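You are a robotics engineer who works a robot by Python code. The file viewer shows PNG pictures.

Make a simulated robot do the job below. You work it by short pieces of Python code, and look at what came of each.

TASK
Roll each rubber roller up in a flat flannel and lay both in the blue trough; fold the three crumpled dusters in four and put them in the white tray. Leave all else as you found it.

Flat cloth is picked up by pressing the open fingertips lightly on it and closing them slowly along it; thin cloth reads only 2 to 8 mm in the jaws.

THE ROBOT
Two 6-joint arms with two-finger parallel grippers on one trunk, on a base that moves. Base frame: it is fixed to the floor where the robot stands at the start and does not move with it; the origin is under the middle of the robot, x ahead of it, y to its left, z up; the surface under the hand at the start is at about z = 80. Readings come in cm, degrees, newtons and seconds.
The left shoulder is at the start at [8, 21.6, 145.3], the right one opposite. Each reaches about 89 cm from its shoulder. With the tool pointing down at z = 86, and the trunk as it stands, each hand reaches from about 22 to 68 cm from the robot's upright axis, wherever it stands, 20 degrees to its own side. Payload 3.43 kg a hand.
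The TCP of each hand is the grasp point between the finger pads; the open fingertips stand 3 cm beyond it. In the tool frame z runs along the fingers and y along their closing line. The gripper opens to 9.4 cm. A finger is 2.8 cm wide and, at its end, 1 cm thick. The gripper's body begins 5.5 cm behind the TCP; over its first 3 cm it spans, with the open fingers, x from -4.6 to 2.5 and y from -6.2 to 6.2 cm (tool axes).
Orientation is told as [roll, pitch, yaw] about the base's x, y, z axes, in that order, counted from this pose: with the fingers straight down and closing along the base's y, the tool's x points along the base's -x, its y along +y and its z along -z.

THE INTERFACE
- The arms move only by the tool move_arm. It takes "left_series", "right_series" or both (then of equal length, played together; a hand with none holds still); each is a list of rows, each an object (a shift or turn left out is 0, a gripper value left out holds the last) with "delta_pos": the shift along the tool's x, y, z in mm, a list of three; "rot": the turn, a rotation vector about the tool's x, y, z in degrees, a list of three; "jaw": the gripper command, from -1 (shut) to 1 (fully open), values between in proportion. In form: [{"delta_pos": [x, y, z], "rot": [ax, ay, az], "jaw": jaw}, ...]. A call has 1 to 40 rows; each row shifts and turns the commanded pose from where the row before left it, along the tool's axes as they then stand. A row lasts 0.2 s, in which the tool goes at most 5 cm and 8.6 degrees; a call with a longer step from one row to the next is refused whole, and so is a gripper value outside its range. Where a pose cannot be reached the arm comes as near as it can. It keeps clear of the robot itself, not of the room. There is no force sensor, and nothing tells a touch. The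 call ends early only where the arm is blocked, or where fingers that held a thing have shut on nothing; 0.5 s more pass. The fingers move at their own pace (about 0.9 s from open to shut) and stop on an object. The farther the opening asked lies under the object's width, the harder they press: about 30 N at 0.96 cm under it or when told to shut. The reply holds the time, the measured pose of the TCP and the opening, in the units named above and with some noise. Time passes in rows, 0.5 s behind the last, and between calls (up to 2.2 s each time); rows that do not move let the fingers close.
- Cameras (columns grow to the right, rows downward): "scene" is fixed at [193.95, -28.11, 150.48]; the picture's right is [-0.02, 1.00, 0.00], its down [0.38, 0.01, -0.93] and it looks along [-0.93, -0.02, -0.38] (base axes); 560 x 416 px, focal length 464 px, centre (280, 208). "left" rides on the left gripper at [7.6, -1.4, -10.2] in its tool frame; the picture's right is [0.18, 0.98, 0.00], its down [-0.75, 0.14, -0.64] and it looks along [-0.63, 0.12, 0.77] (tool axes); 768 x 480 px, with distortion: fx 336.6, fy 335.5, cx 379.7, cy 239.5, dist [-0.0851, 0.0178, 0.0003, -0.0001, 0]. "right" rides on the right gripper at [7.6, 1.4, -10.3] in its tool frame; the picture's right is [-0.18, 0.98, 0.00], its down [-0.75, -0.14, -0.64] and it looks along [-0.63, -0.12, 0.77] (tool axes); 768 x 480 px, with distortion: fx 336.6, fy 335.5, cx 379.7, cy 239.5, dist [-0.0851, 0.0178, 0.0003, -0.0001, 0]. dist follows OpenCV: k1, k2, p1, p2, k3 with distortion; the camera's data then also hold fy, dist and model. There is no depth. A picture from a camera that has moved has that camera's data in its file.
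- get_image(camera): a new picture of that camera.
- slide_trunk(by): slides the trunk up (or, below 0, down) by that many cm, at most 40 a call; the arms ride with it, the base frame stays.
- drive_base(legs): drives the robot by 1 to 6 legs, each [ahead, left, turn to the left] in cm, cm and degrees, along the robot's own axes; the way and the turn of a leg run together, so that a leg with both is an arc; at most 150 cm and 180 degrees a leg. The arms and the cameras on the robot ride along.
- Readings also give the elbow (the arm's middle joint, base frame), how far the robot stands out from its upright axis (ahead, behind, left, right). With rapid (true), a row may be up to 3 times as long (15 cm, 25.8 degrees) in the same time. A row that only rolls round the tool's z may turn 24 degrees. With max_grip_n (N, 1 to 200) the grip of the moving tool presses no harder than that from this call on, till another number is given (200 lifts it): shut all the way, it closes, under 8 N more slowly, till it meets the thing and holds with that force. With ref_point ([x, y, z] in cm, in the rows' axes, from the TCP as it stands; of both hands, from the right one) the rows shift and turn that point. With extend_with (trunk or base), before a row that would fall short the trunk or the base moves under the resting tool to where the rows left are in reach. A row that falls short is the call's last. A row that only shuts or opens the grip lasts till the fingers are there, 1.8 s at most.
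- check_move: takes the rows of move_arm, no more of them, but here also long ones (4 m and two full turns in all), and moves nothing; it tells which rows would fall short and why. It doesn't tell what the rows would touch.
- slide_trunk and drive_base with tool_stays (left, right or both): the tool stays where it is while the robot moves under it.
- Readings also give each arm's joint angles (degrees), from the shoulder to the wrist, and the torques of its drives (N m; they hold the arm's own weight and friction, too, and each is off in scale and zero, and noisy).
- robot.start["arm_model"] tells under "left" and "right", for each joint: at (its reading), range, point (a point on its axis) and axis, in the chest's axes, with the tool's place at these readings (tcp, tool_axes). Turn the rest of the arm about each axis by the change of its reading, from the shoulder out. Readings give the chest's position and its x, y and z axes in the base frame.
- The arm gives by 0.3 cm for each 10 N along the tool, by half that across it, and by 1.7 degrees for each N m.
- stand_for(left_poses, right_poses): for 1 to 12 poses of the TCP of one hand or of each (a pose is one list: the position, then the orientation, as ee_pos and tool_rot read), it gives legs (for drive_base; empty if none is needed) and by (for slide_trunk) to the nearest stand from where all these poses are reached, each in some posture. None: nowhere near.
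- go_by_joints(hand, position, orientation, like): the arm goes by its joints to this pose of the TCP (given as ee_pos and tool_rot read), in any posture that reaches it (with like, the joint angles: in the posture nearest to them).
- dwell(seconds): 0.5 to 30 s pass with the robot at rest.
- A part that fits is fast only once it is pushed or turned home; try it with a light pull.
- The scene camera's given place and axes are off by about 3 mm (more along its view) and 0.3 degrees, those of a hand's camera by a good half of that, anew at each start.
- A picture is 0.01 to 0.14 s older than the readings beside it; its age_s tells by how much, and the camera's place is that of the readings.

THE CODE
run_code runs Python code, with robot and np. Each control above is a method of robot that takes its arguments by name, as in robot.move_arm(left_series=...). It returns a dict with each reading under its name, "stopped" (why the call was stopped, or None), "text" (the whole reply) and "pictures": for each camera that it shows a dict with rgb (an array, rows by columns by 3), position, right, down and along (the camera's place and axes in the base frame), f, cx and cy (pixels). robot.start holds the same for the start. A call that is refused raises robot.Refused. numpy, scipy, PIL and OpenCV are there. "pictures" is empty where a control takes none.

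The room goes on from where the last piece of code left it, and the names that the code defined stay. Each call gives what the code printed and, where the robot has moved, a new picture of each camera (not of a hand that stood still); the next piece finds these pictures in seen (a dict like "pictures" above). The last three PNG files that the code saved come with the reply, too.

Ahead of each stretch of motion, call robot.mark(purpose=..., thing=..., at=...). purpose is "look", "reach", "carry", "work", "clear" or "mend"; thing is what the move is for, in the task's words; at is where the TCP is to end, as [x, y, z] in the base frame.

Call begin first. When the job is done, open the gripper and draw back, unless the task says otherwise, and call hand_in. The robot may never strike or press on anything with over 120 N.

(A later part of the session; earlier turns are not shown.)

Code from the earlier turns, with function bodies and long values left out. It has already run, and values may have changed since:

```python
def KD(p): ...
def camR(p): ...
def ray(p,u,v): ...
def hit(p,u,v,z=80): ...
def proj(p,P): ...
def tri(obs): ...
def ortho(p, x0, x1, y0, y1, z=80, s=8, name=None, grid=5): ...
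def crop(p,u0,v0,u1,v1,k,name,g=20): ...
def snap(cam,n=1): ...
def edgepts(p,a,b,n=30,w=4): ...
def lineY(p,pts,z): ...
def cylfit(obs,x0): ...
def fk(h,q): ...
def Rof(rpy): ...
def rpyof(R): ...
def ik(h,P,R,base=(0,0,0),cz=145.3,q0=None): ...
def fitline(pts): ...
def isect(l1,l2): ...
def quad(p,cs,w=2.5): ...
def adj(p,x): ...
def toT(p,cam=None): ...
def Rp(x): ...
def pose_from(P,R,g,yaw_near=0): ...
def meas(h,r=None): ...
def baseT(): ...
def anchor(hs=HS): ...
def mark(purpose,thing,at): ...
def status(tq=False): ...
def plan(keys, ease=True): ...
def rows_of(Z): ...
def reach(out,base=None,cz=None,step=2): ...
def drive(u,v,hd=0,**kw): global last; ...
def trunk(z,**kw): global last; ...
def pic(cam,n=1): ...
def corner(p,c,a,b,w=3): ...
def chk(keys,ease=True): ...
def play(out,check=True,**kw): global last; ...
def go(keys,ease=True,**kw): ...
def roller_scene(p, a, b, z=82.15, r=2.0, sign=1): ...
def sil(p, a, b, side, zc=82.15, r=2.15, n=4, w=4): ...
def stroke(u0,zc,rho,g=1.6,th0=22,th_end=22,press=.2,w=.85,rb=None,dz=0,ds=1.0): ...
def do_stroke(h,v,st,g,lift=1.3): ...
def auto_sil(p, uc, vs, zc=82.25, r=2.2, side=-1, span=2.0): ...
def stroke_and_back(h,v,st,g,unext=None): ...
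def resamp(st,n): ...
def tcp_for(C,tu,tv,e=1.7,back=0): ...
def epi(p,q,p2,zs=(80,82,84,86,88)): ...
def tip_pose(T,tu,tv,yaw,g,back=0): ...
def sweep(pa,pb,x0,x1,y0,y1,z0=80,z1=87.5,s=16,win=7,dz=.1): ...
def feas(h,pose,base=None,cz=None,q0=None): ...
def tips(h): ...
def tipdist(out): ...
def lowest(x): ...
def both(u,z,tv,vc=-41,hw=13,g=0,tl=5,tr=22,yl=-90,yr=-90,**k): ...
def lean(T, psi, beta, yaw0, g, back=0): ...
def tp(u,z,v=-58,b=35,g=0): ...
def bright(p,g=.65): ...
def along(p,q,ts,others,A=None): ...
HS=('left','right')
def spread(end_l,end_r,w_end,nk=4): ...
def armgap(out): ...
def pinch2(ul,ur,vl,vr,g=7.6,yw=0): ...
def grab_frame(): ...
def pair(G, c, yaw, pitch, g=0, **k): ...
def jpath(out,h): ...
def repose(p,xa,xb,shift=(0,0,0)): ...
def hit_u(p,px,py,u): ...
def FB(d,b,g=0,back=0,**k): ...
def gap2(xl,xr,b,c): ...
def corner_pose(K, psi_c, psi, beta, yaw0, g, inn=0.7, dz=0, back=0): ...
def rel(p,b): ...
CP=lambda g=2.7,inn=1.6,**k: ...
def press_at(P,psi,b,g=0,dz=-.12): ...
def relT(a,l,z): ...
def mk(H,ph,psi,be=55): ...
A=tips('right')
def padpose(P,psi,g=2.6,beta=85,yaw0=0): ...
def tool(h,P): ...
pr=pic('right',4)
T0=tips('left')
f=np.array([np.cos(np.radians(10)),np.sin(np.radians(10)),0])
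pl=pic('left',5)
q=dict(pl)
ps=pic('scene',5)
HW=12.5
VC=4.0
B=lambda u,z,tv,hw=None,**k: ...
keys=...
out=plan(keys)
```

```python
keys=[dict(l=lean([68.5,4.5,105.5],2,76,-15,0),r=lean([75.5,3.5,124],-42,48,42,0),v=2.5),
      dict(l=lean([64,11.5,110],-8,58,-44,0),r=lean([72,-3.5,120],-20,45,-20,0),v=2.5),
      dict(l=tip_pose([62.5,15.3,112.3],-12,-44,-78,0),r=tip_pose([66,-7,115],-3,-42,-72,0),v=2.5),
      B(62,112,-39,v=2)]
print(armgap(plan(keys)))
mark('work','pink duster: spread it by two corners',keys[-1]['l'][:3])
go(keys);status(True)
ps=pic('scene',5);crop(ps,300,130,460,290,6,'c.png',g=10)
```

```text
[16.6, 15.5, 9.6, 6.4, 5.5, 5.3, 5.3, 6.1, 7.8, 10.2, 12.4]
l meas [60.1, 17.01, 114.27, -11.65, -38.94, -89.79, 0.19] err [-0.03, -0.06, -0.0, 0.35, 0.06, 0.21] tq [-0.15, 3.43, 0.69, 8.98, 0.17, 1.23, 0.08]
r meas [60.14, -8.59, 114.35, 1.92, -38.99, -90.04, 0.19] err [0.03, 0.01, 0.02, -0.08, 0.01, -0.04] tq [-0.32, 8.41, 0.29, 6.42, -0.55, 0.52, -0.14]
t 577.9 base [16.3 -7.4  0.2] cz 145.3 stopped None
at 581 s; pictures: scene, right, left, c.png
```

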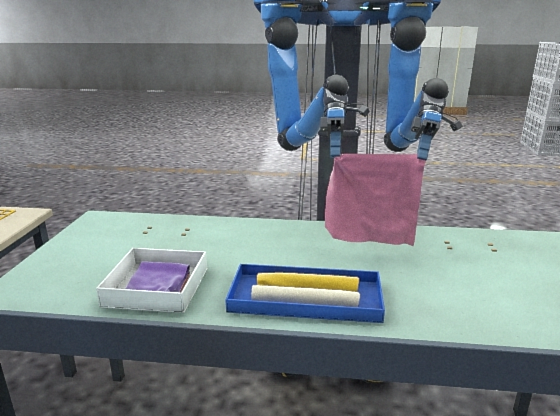

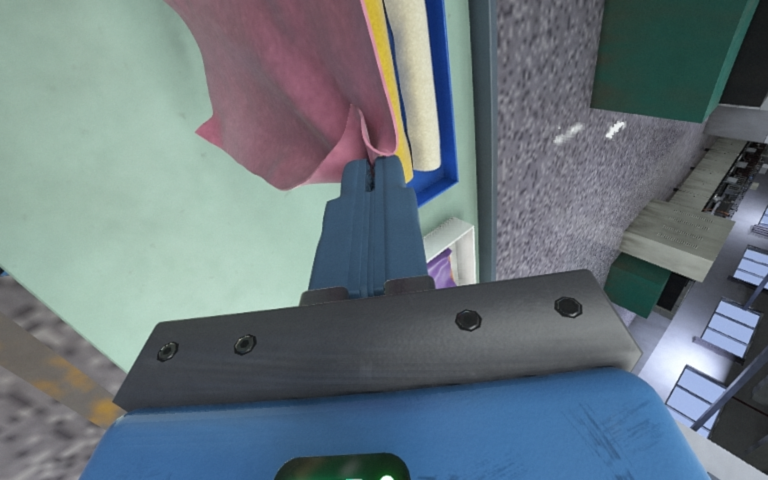

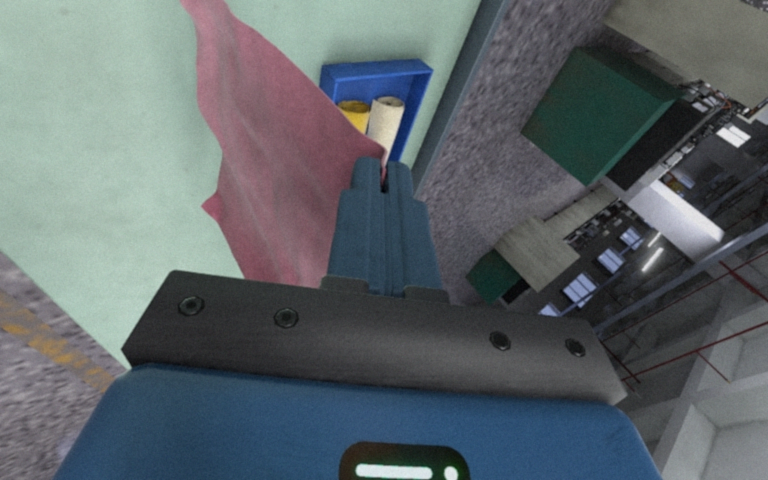

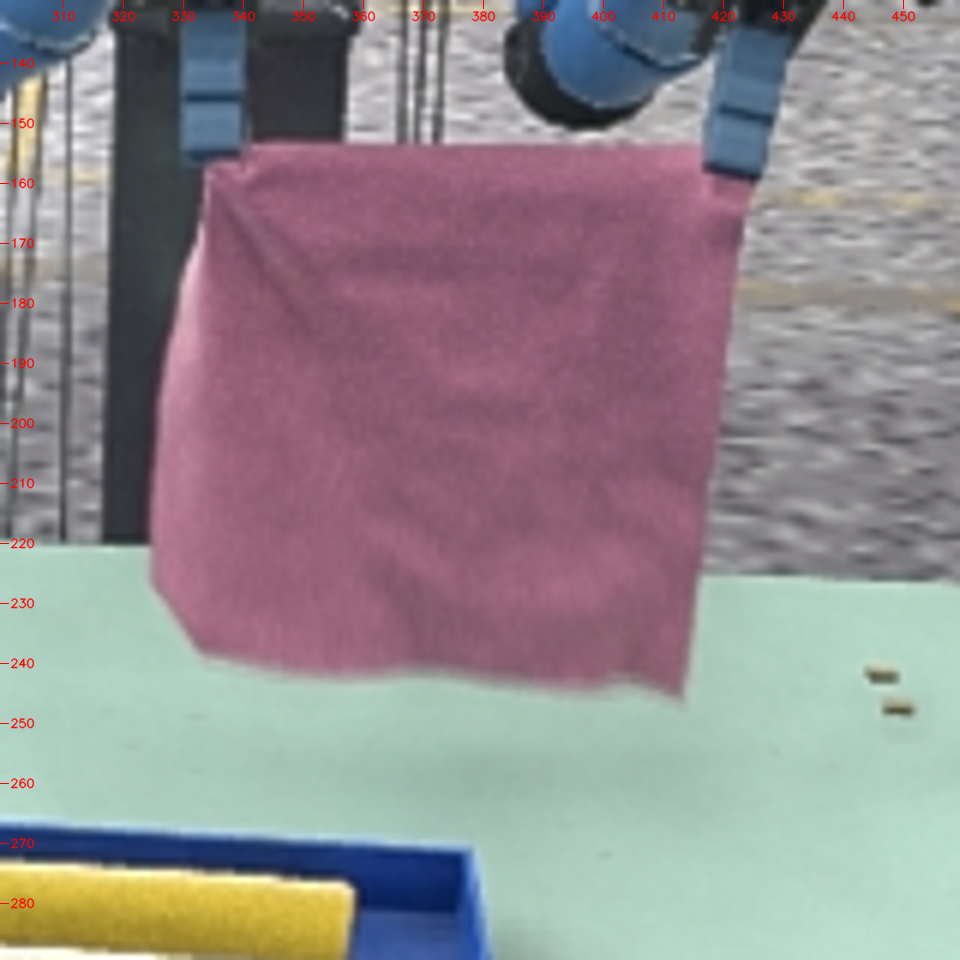

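```python
pl=pic('left',4);pr=pic('right',4)
crop(pr,140,0,420,220,4,'a.png');crop(pl,150,0,420,300,4,'b.png')
print('K2',tri([(pl,202,207),(pr,196,132)]))
K2=tri([(pl,202,207),(pr,196,132)])[0];print(proj(ps,K2))
for q in[(413,246),(333,238),(325,226),(370,241)]:
    print(q,hit_u(ps,*q,62),hit_u(ps,*q,60))
print(hit(pl,182,0,85))
```

```text
K2 (array([59.2 , -9.06, 86.78]), [0.23, 0.23])
[329.84336707 229.23195731]
(413, 246) [62.  17.2 83.6] [60.  17.6 82.6]
(333, 238) [62.  -7.9 85. ] [60.  -7.9 84.1]
(325, 226) [ 62.  -10.6  89.1] [ 60.  -10.7  88.2]
(370, 241) [62.   3.8 84.6] [60.   3.9 83.7]
[61.3288237  14.39373019 85.        ]
at 581 s; pictures: a.png, b.png
```

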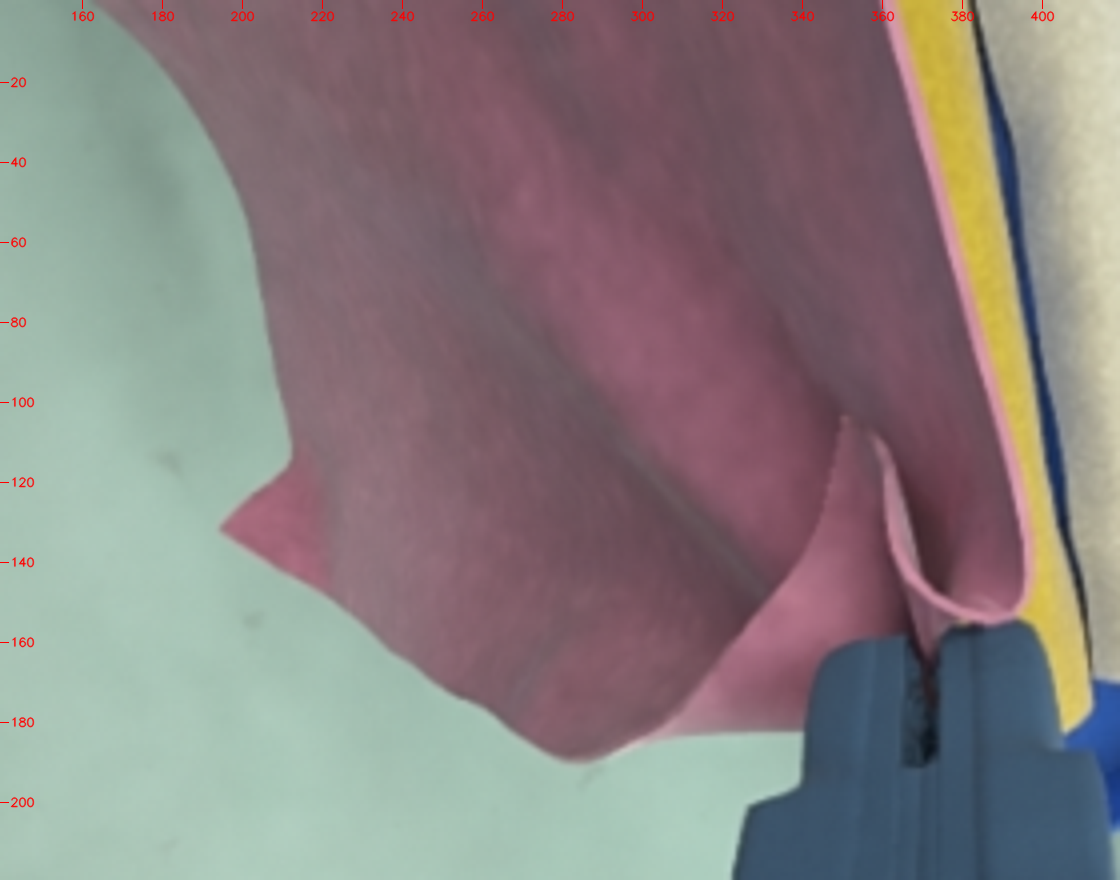

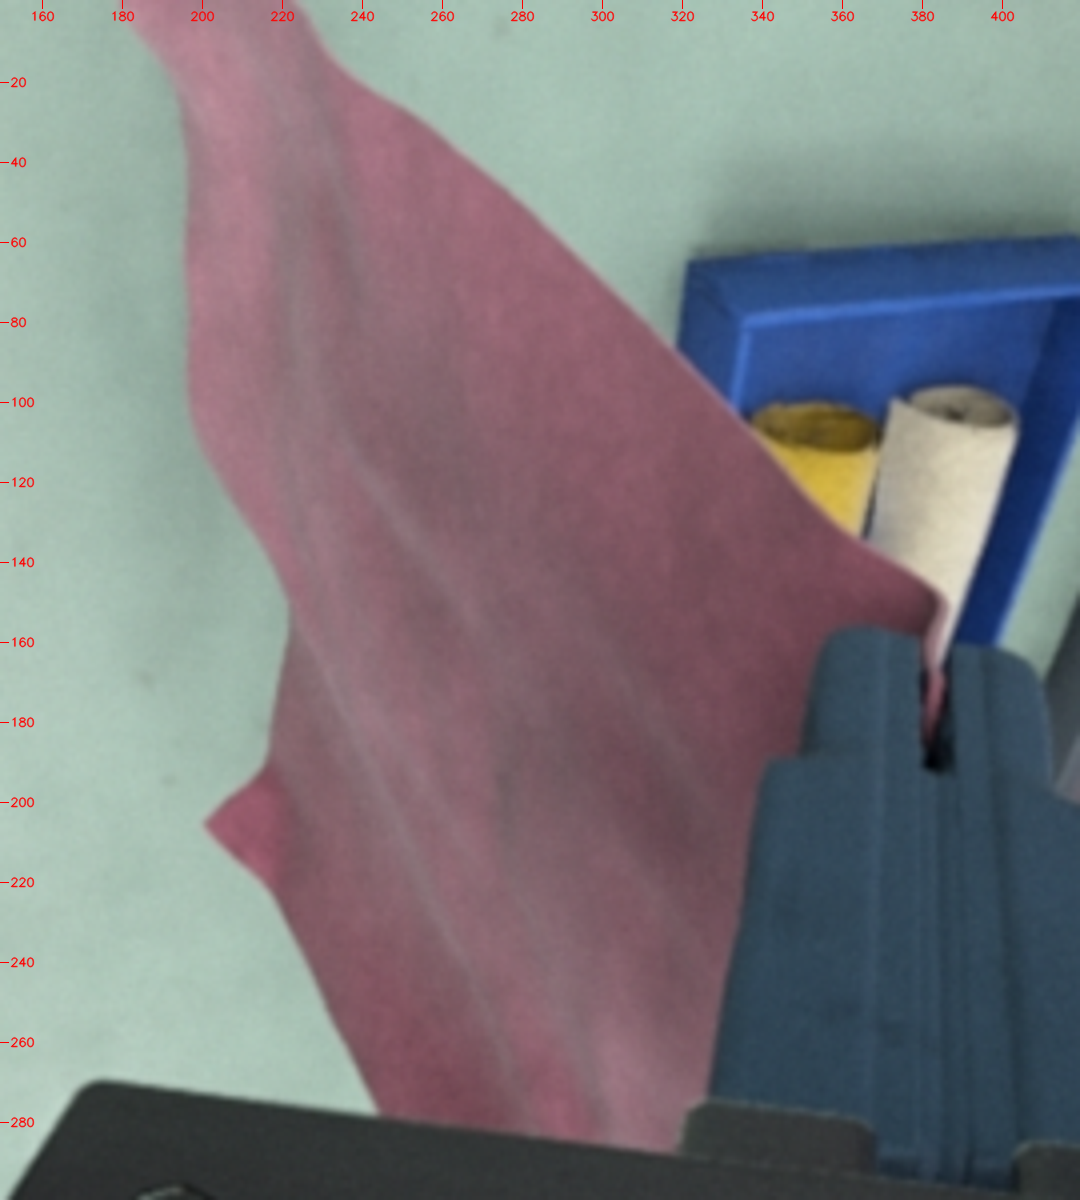

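```python
HW=12.6
keys=[B(57.8,110,-36,v=1.2)]
k2=[B(59.3,107.2,-35,v=1.6),B(64,104.2,-33,v=1.6),B(74.5,97.2,-30,v=1.6)]
print(chk(keys+k2)['text'])
mark('work','pink duster: first fold',k2[-1]['l'][:3])
go(keys);go(k2);status(True)
pl=pic('left',4);pr=pic('right',4);ps=pic('scene',4)
ortho(pr,48,84,-18,24,80.2,24,'a.png',2);ortho(pl,48,84,-18,24,80.2,24,'b.png',2)
crop(ps,300,170,460,290,6,'c.png',g=10)
```

```text
every row is in reach
l meas [73.03, 17.26, 99.73, -11.88, -30.31, -89.86, 0.19] err [0.02, 0.06, -0.01, 0.12, -0.31, 0.14] tq [0.6, 6.17, 0.69, 10.96, 0.07, 0.87, 0.04]
r meas [73.04, -8.69, 99.75, 1.75, -29.79, -90.05, 0.19] err [0.04, 0.01, -0.05, -0.25, 0.21, -0.05] tq [0.07, 12.05, 0.28, 8.2, -0.53, 0.37, -0.13]
t 586.5 base [16.4 -7.4  0.2] cz 145.3 stopped None
at 587 s; pictures: scene, right, left, a.png, b.png, c.png
```

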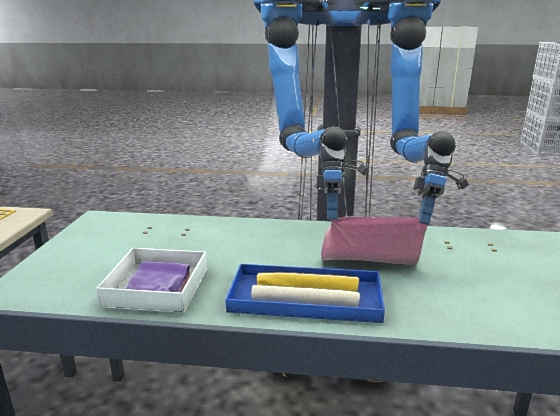

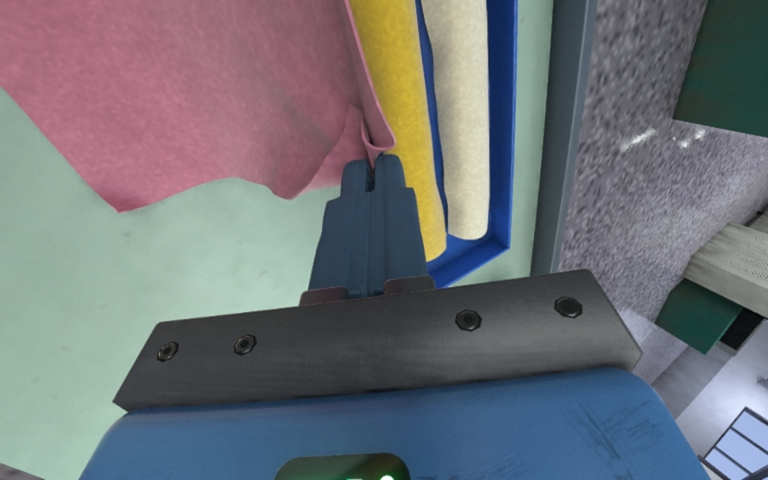

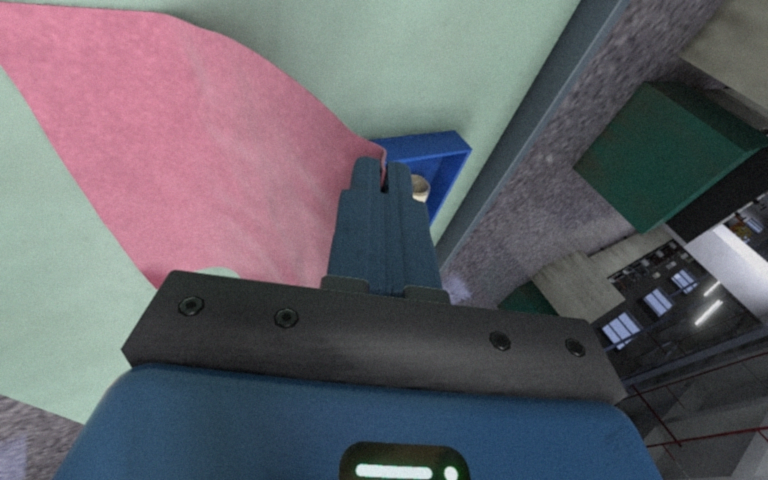

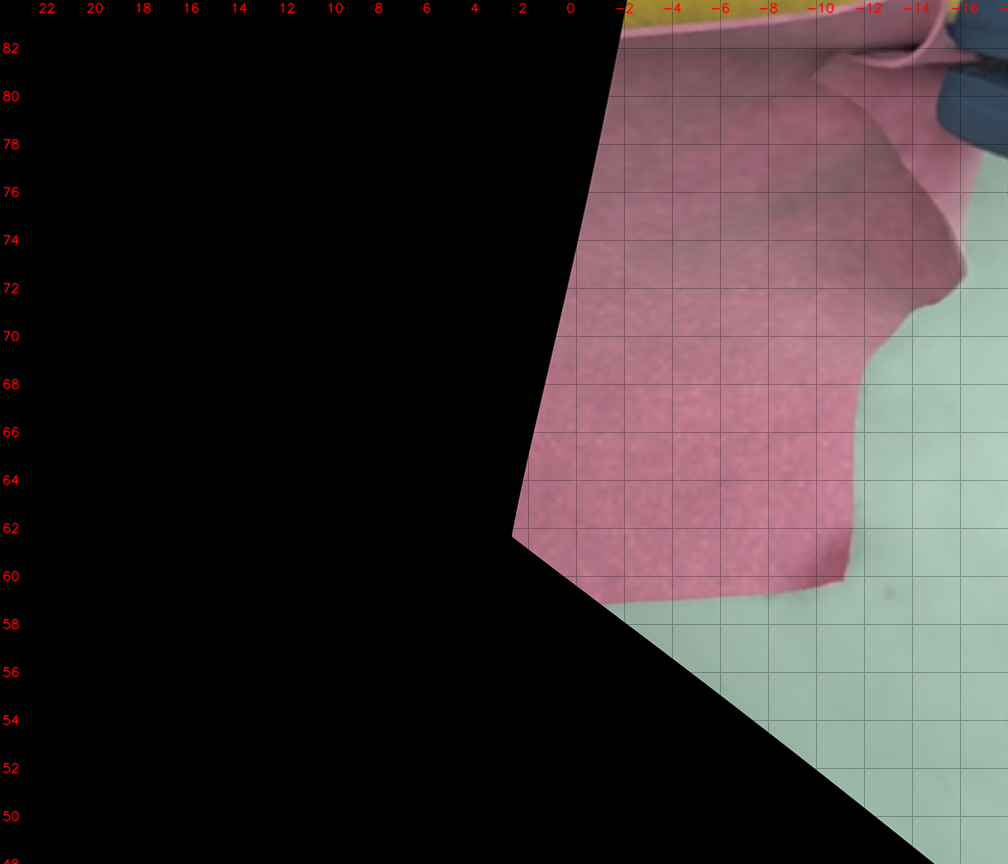

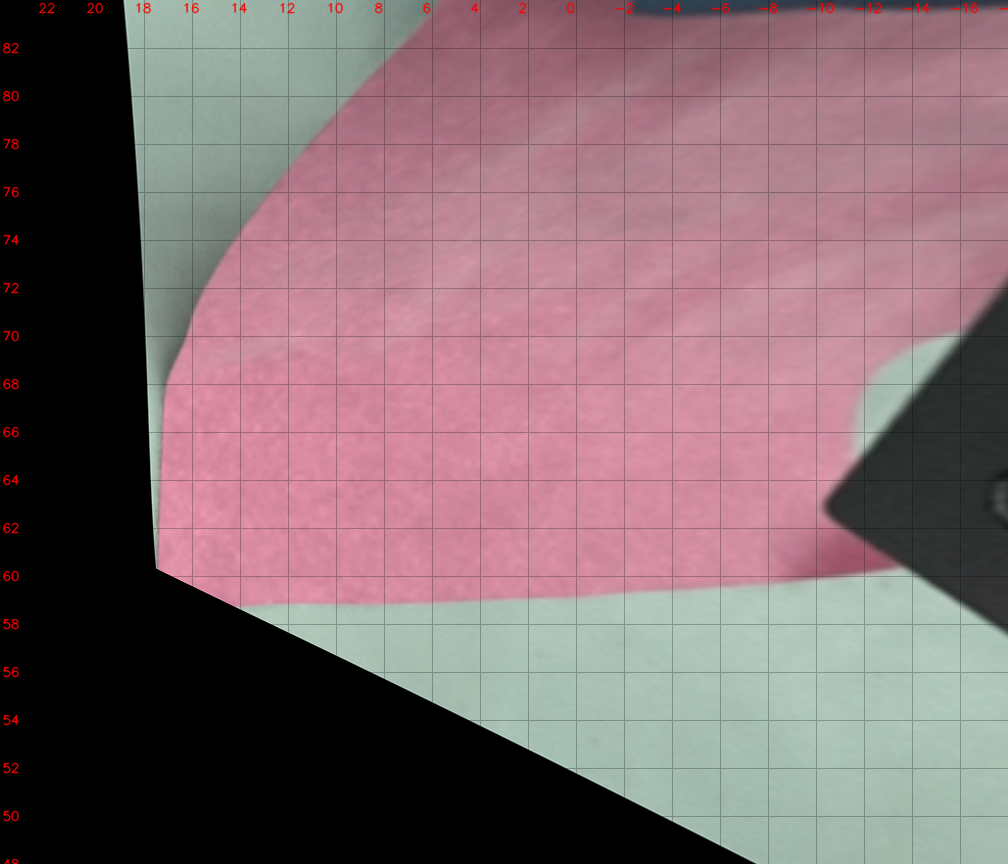

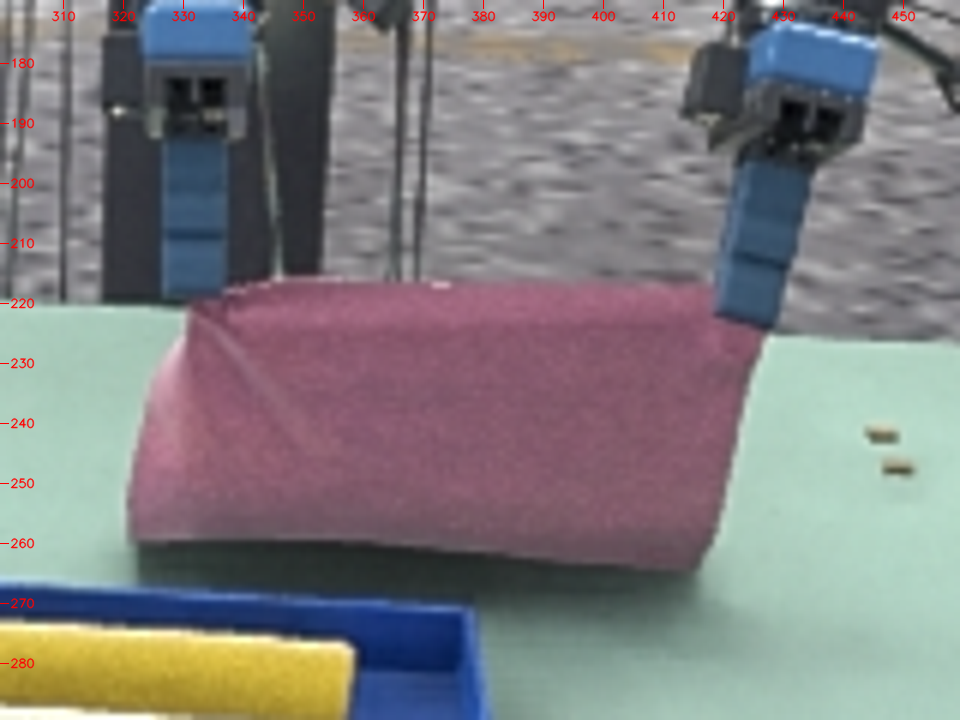

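```python
Tl=np.array([60.3,16.1,81.5]);Tr=np.array([61.7,-9.0,80.9])
keys=[dict(l=lean([74,16.5,93.6],-18,34,-80,0),r=lean([74,-8.6,93.6],4,27,-87,0),v=1.6),
      dict(l=lean([67.3,16.2,89],-15,42,-88,0),r=lean([67.5,-8.7,89],14,21,-80,0),v=1.6),
      dict(l=lean([61,15.9,84.8],-14,46,-90,0),r=lean([60.9,-8.7,85],28,14,-78,0),v=1.6)]
k4=[dict(l=lean(Tl,-14,46,-90,0),r=lean(Tr,30,12,-78,0),v=1.2)]
out=plan(keys+k4);print(armgap(out),tipdist(out).round(1));t=chk(keys+k4)['text'];print(t)
jpath({'right':out['right'][::3]},'right')
if 'every row' in t:
    mark('work','pink duster: first fold',k4[0]['r'][:3])
    go(keys);status(True)
    pl=pic('left',4);pr=pic('right',4);ps=pic('scene',4)
    crop(pr,240,0,540,260,4,'a.png');crop(ps,300,200,460,290,6,'c.png',g=10)
```

```text
[12.7, 12.4, 12.2, 12.5, 12.8, 13.2, 13.8, 14.2, 14.4, 14.4] [25.2 25.2 25.1 25.1 25.1 25.  25.  25.  24.9 24.9 24.8 24.7 24.7 24.6
 24.6 24.7 24.8 25.  25.1]
every row is in reach
[-27.  13.   0.  96. -12. -81. 116.] 0.0
[-26.  13.   0.  90. -10. -78. 110.] 0.0
[-27.  10.   0.  90.  -8. -78. 102.] 0.0
[-27.   6.   0.  93.  -5. -78.  94.] 0.0
[-29.   2.   0.  95.  -2. -80.  84.] 0.0
[-29.   1.   0.  91.   0. -79.  78.] 0.0
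[-28.   4.   0.  83.   0. -75.  76.] 0.0
l meas [58.91, 16.47, 86.9, -11.0, -44.46, -103.76, 0.19] err [-0.0, 0.05, 0.02, 0.13, 0.17, 0.24] tq [-0.83, 1.22, 0.36, 10.56, 0.31, 0.84, 0.0]
r meas [60.28, -9.06, 87.88, 6.57, -12.36, -49.95, 0.19] err [0.02, -0.02, -0.03, -0.01, -0.0, 0.05] tq [-0.2, 8.88, 0.21, 7.77, 0.0, 0.18, -0.13]
t 590.0 base [16.3 -7.4  0.2] cz 145.3 stopped None
at 590 s; pictures: scene, right, left, a.png, c.png
```

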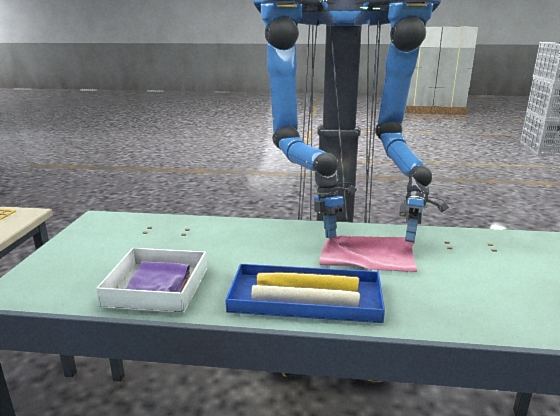

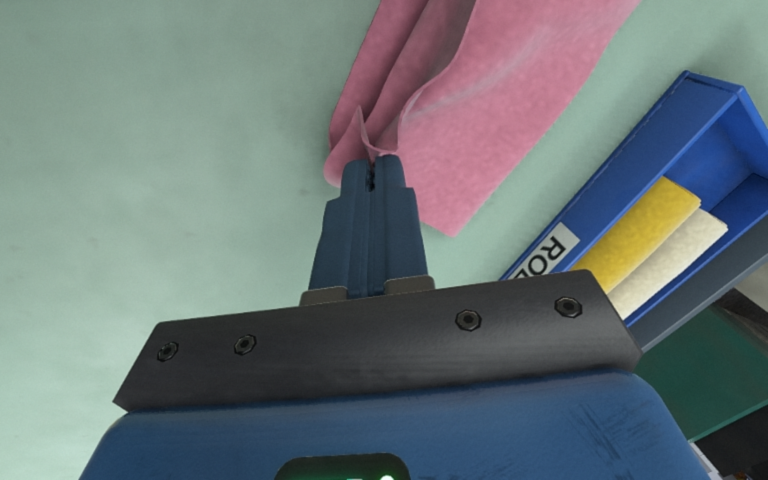

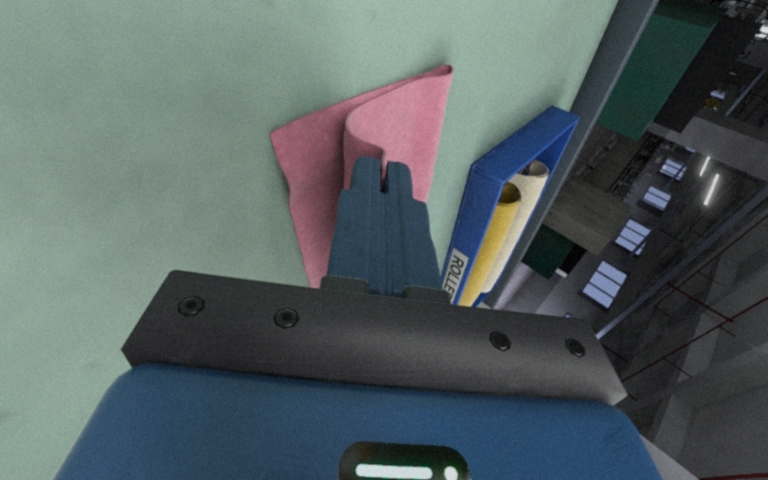

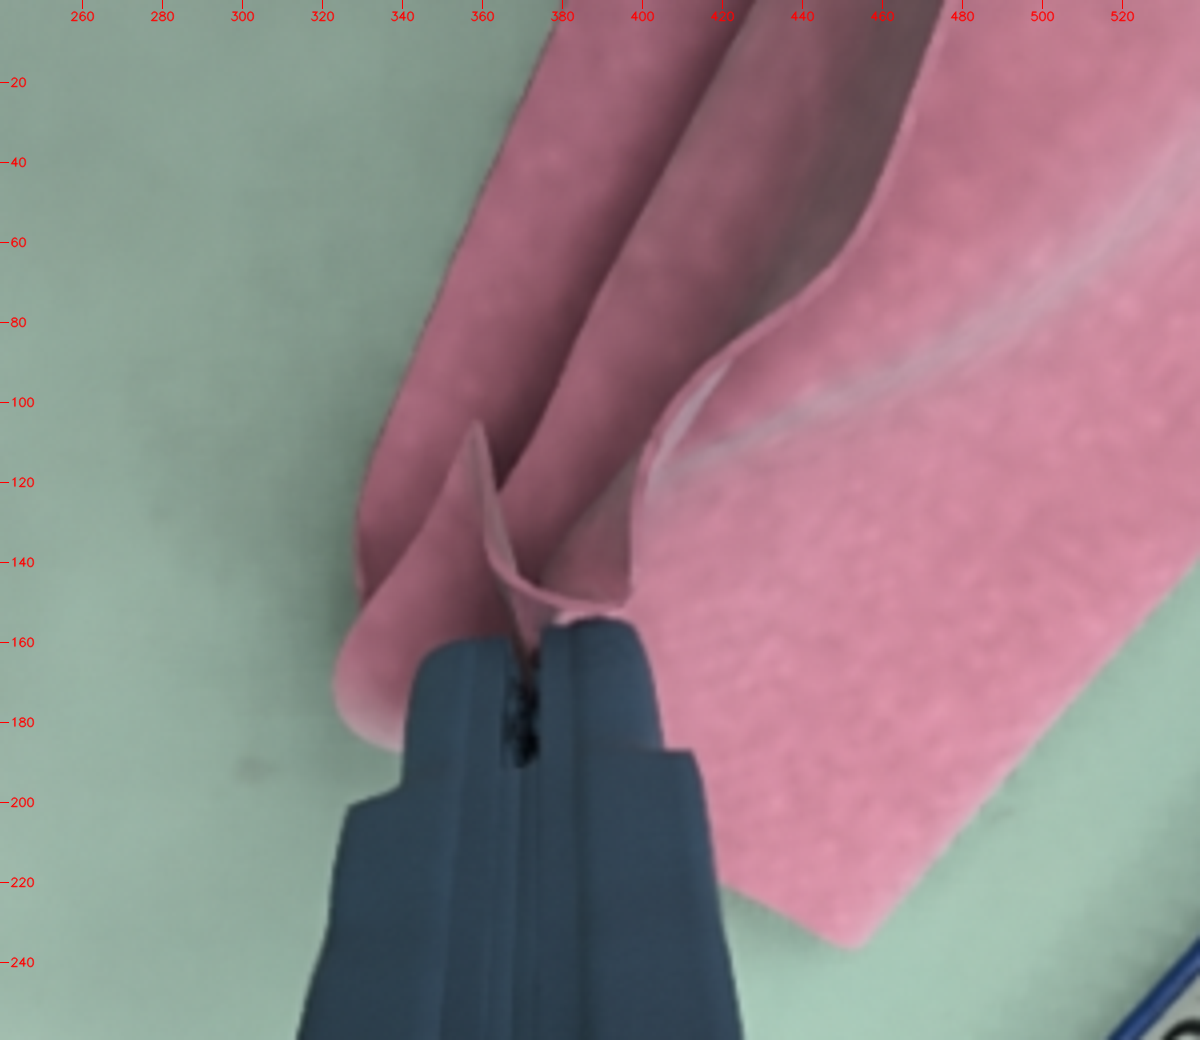

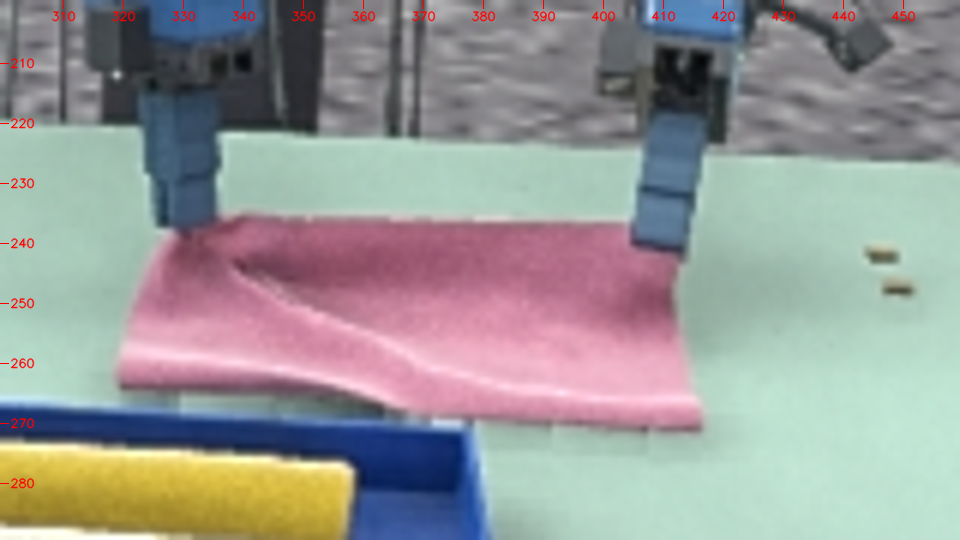

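```python
keys=[dict(l=lean([60.4,15.8,83.3],-14,46,-90,0),r=lean([60.7,-9.2,84.0],0,7,8,0),v=1.5)]
out=plan(keys);print(armgap(out),tipdist(out).round(1));t=chk(keys)['text'];print(t)
if 'every row' in t:
    go(keys);status(True)
    pl=pic('left',4);pr=pic('right',4);ps=pic('scene',4)
    crop(pr,240,0,540,260,4,'a.png');crop(ps,300,200,460,290,6,'c.png',g=10)
```

```text
[14.2, 15.6, 15.6, 15.3, 15.3] [24.6 24.7 24.7 24.8 24.8 24.9 24.9 25.  25. ]
every row is in reach
l meas [58.32, 16.22, 85.33, -11.48, -44.44, -103.79, 0.19] err [0.01, -0.1, -0.05, -0.35, 0.19, 0.21] tq [2.7, 1.4, 0.14, 11.02, -0.26, 2.22, 0.01]
r meas [60.49, -8.98, 87.0, 0.57, -7.09, 7.78, 0.19] err [0.16, 0.22, 0.02, 0.57, -0.09, -0.22] tq [2.16, 6.71, 0.23, 6.98, -1.4, -0.75, -0.34]
t 592.0 base [16.3 -7.3  0.2] cz 145.3 stopped None
at 592 s; pictures: scene, right, left, a.png, c.png
```

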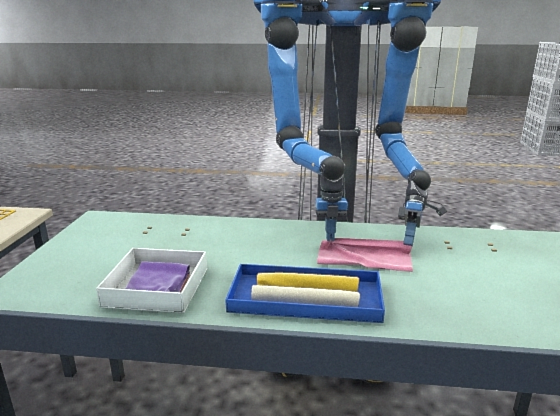

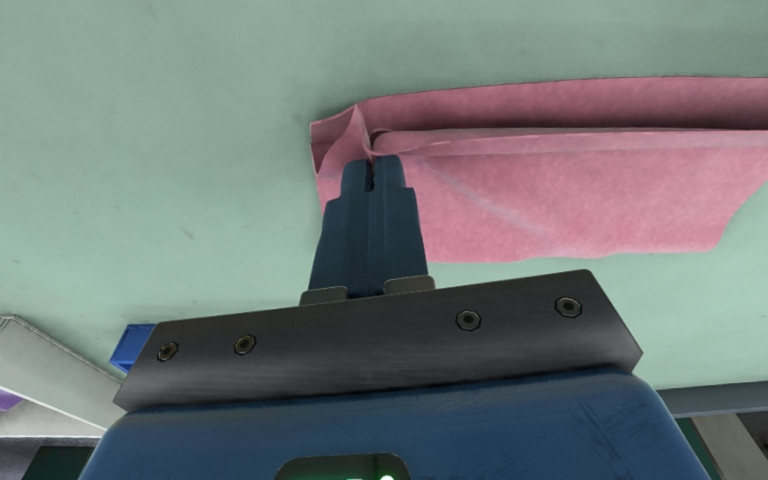

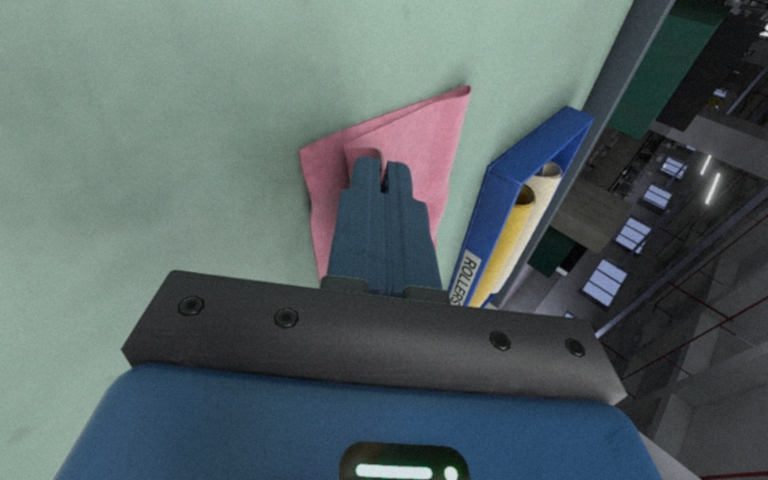

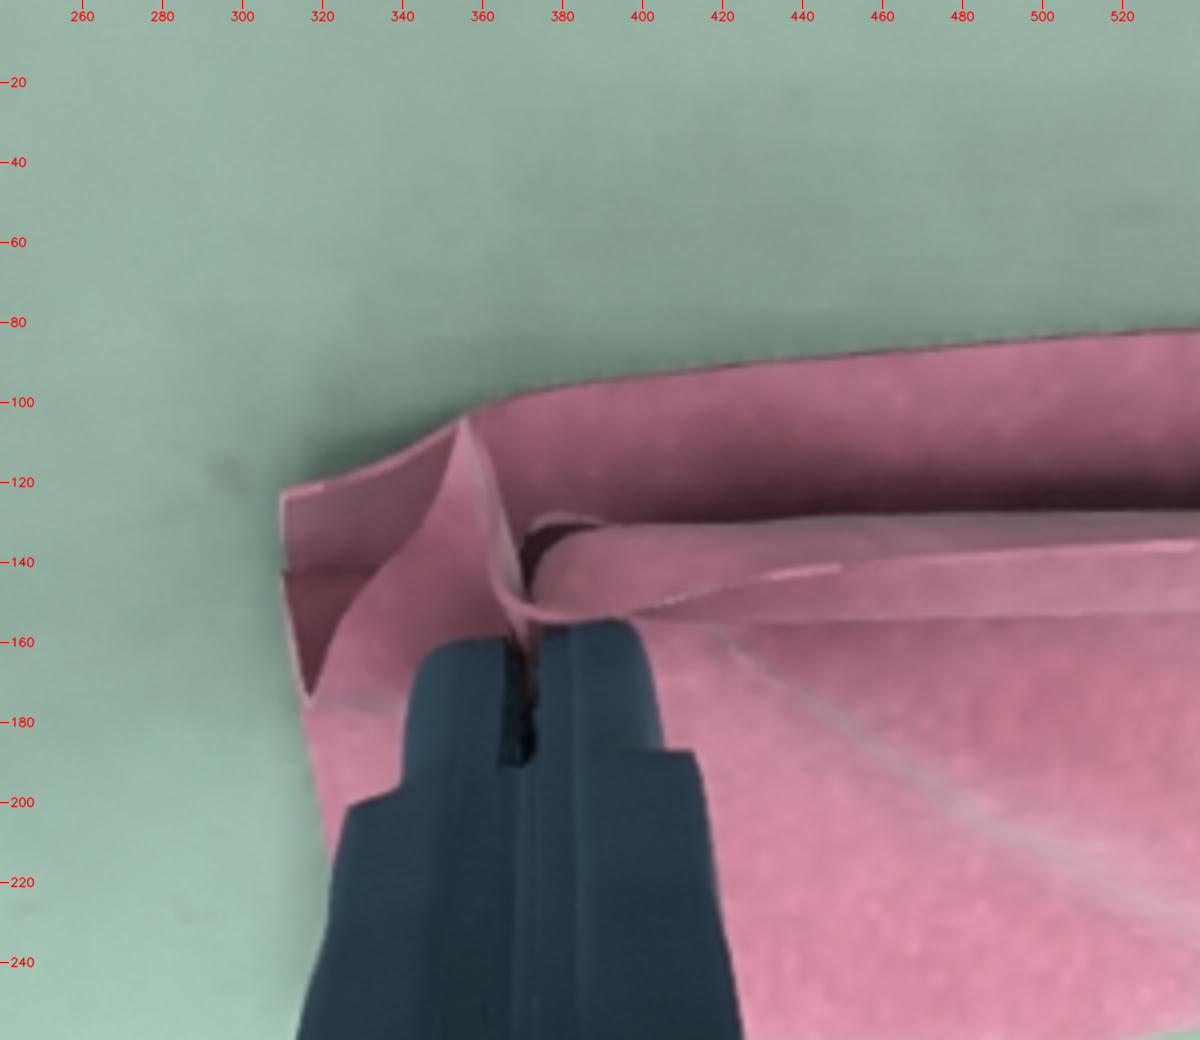

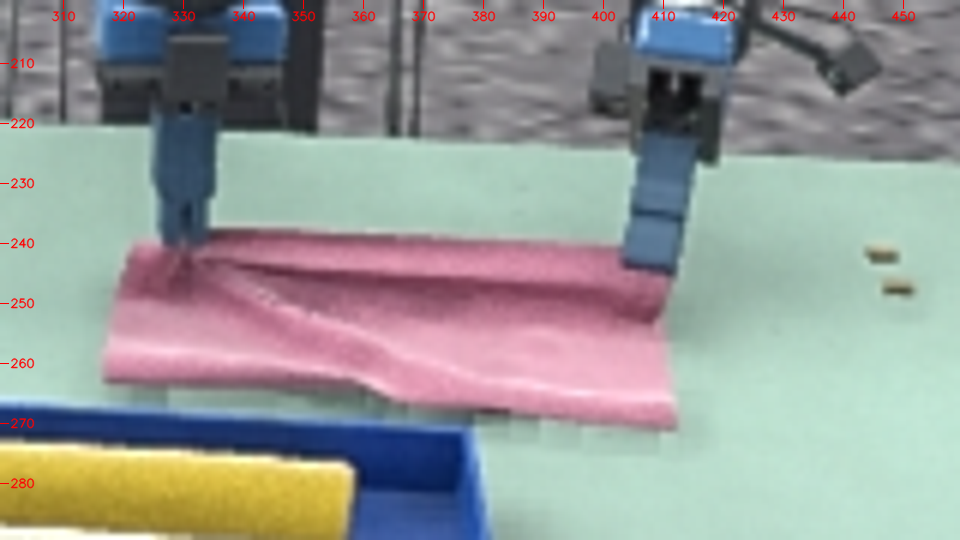

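```python
ortho(pr,50,80,-18,24,80.2,24,'a.png',2);ortho(pl,50,80,-18,24,80.2,24,'b.png',2)
print(hit(pl,300,151,80.2),hit(pl,469,89,80.6),hit(pr,310,123,80.2),hit(pr,310,123,81.2),hit(pr,380,96,80.2),hit(pr,600,79,80.2))
```

```text
[58.60643097 16.77516122 80.2       ] [71.37870497 15.62201855 80.6       ] [ 59.76093533 -12.58700068  80.2       ] [ 59.250325   -12.35485472  81.2       ] [58.56466426 -8.9423713  80.2       ] [58.07173788  1.720868   80.2       ]
at 592 s; pictures: a.png, b.png
```

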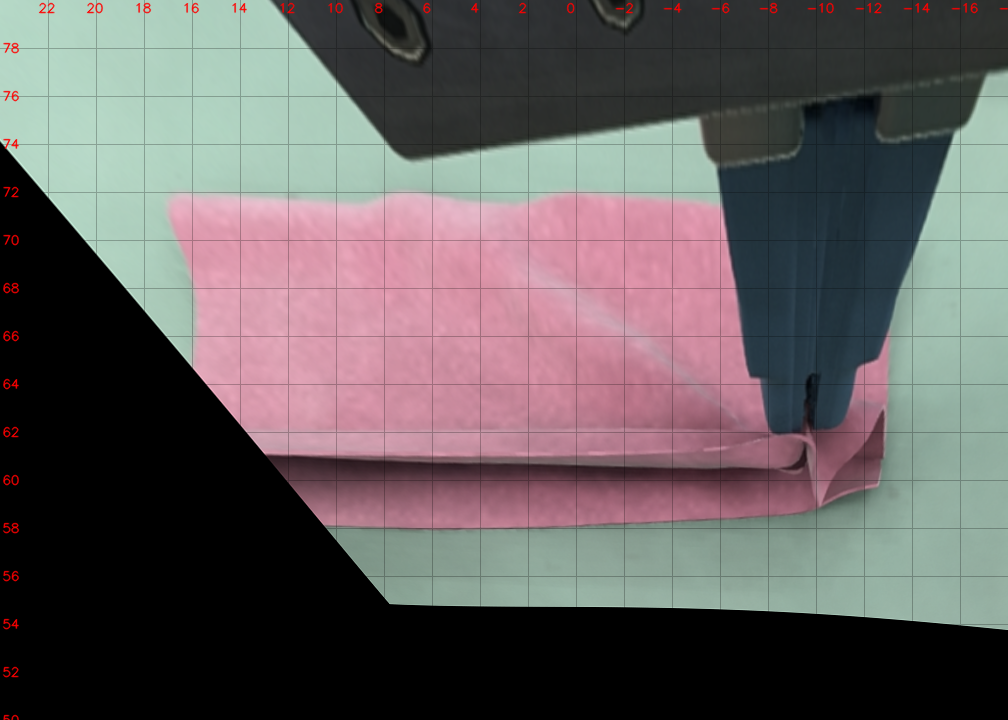

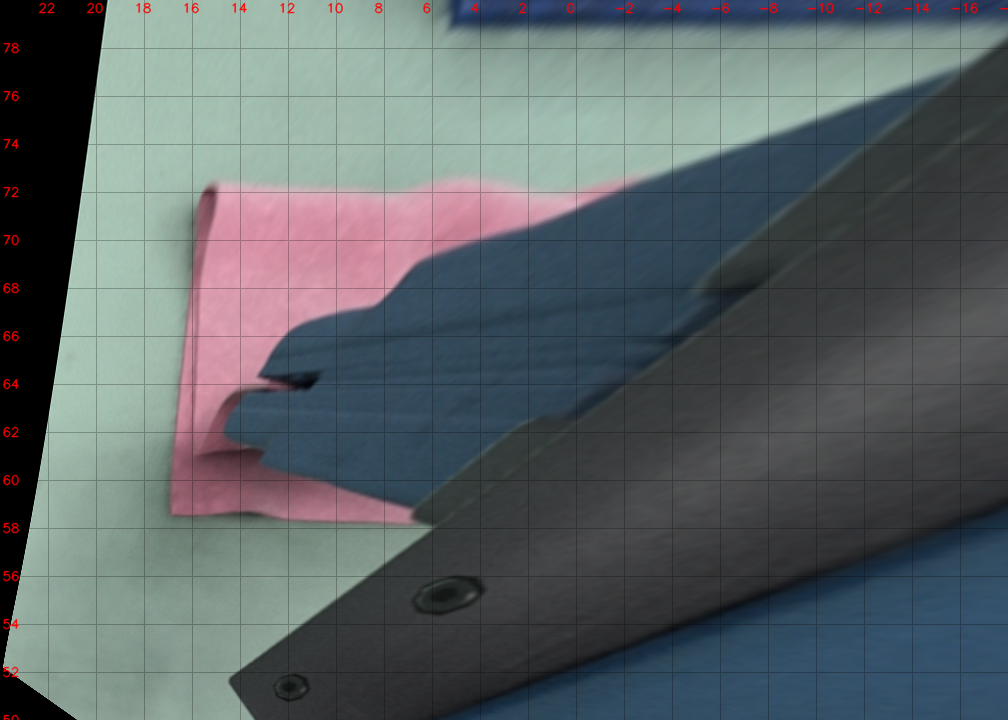

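```python
keys=[dict(l=lean([58.7,14.7,81.9],-14,46,-90,0),r=lean([59.1,-9.8,82.5],0,7,8,0),n=3),
      dict(l=lean([60.0,15.2,81.45],-14,46,-90,0),r=lean([60.5,-9.2,81.2],0,7,8,0),n=3)]
go(keys);status(True)
pl=pic('left',4);pr=pic('right',4);ps=pic('scene',4)
crop(pr,240,0,540,260,4,'a.png');crop(ps,300,200,460,290,6,'c.png',g=10);ortho(pl,50,80,-18,24,80.2,24,'b.png',2)
```

```text
l meas [57.87, 15.69, 83.48, -11.17, -44.52, -103.67, 0.19] err [-0.04, -0.04, -0.05, -0.05, 0.11, 0.33] tq [1.21, 1.03, 0.65, 10.23, 0.09, 1.58, 0.07]
r meas [60.21, -9.1, 84.33, 0.15, -6.94, 7.85, 0.19] err [0.08, 0.1, 0.15, 0.15, 0.06, -0.15] tq [0.93, 7.12, 0.4, 6.27, -0.67, -0.17, -0.25]
t 593.6 base [16.3 -7.4  0.2] cz 145.3 stopped None
at 594 s; pictures: scene, right, left, a.png, c.png, b.png
```

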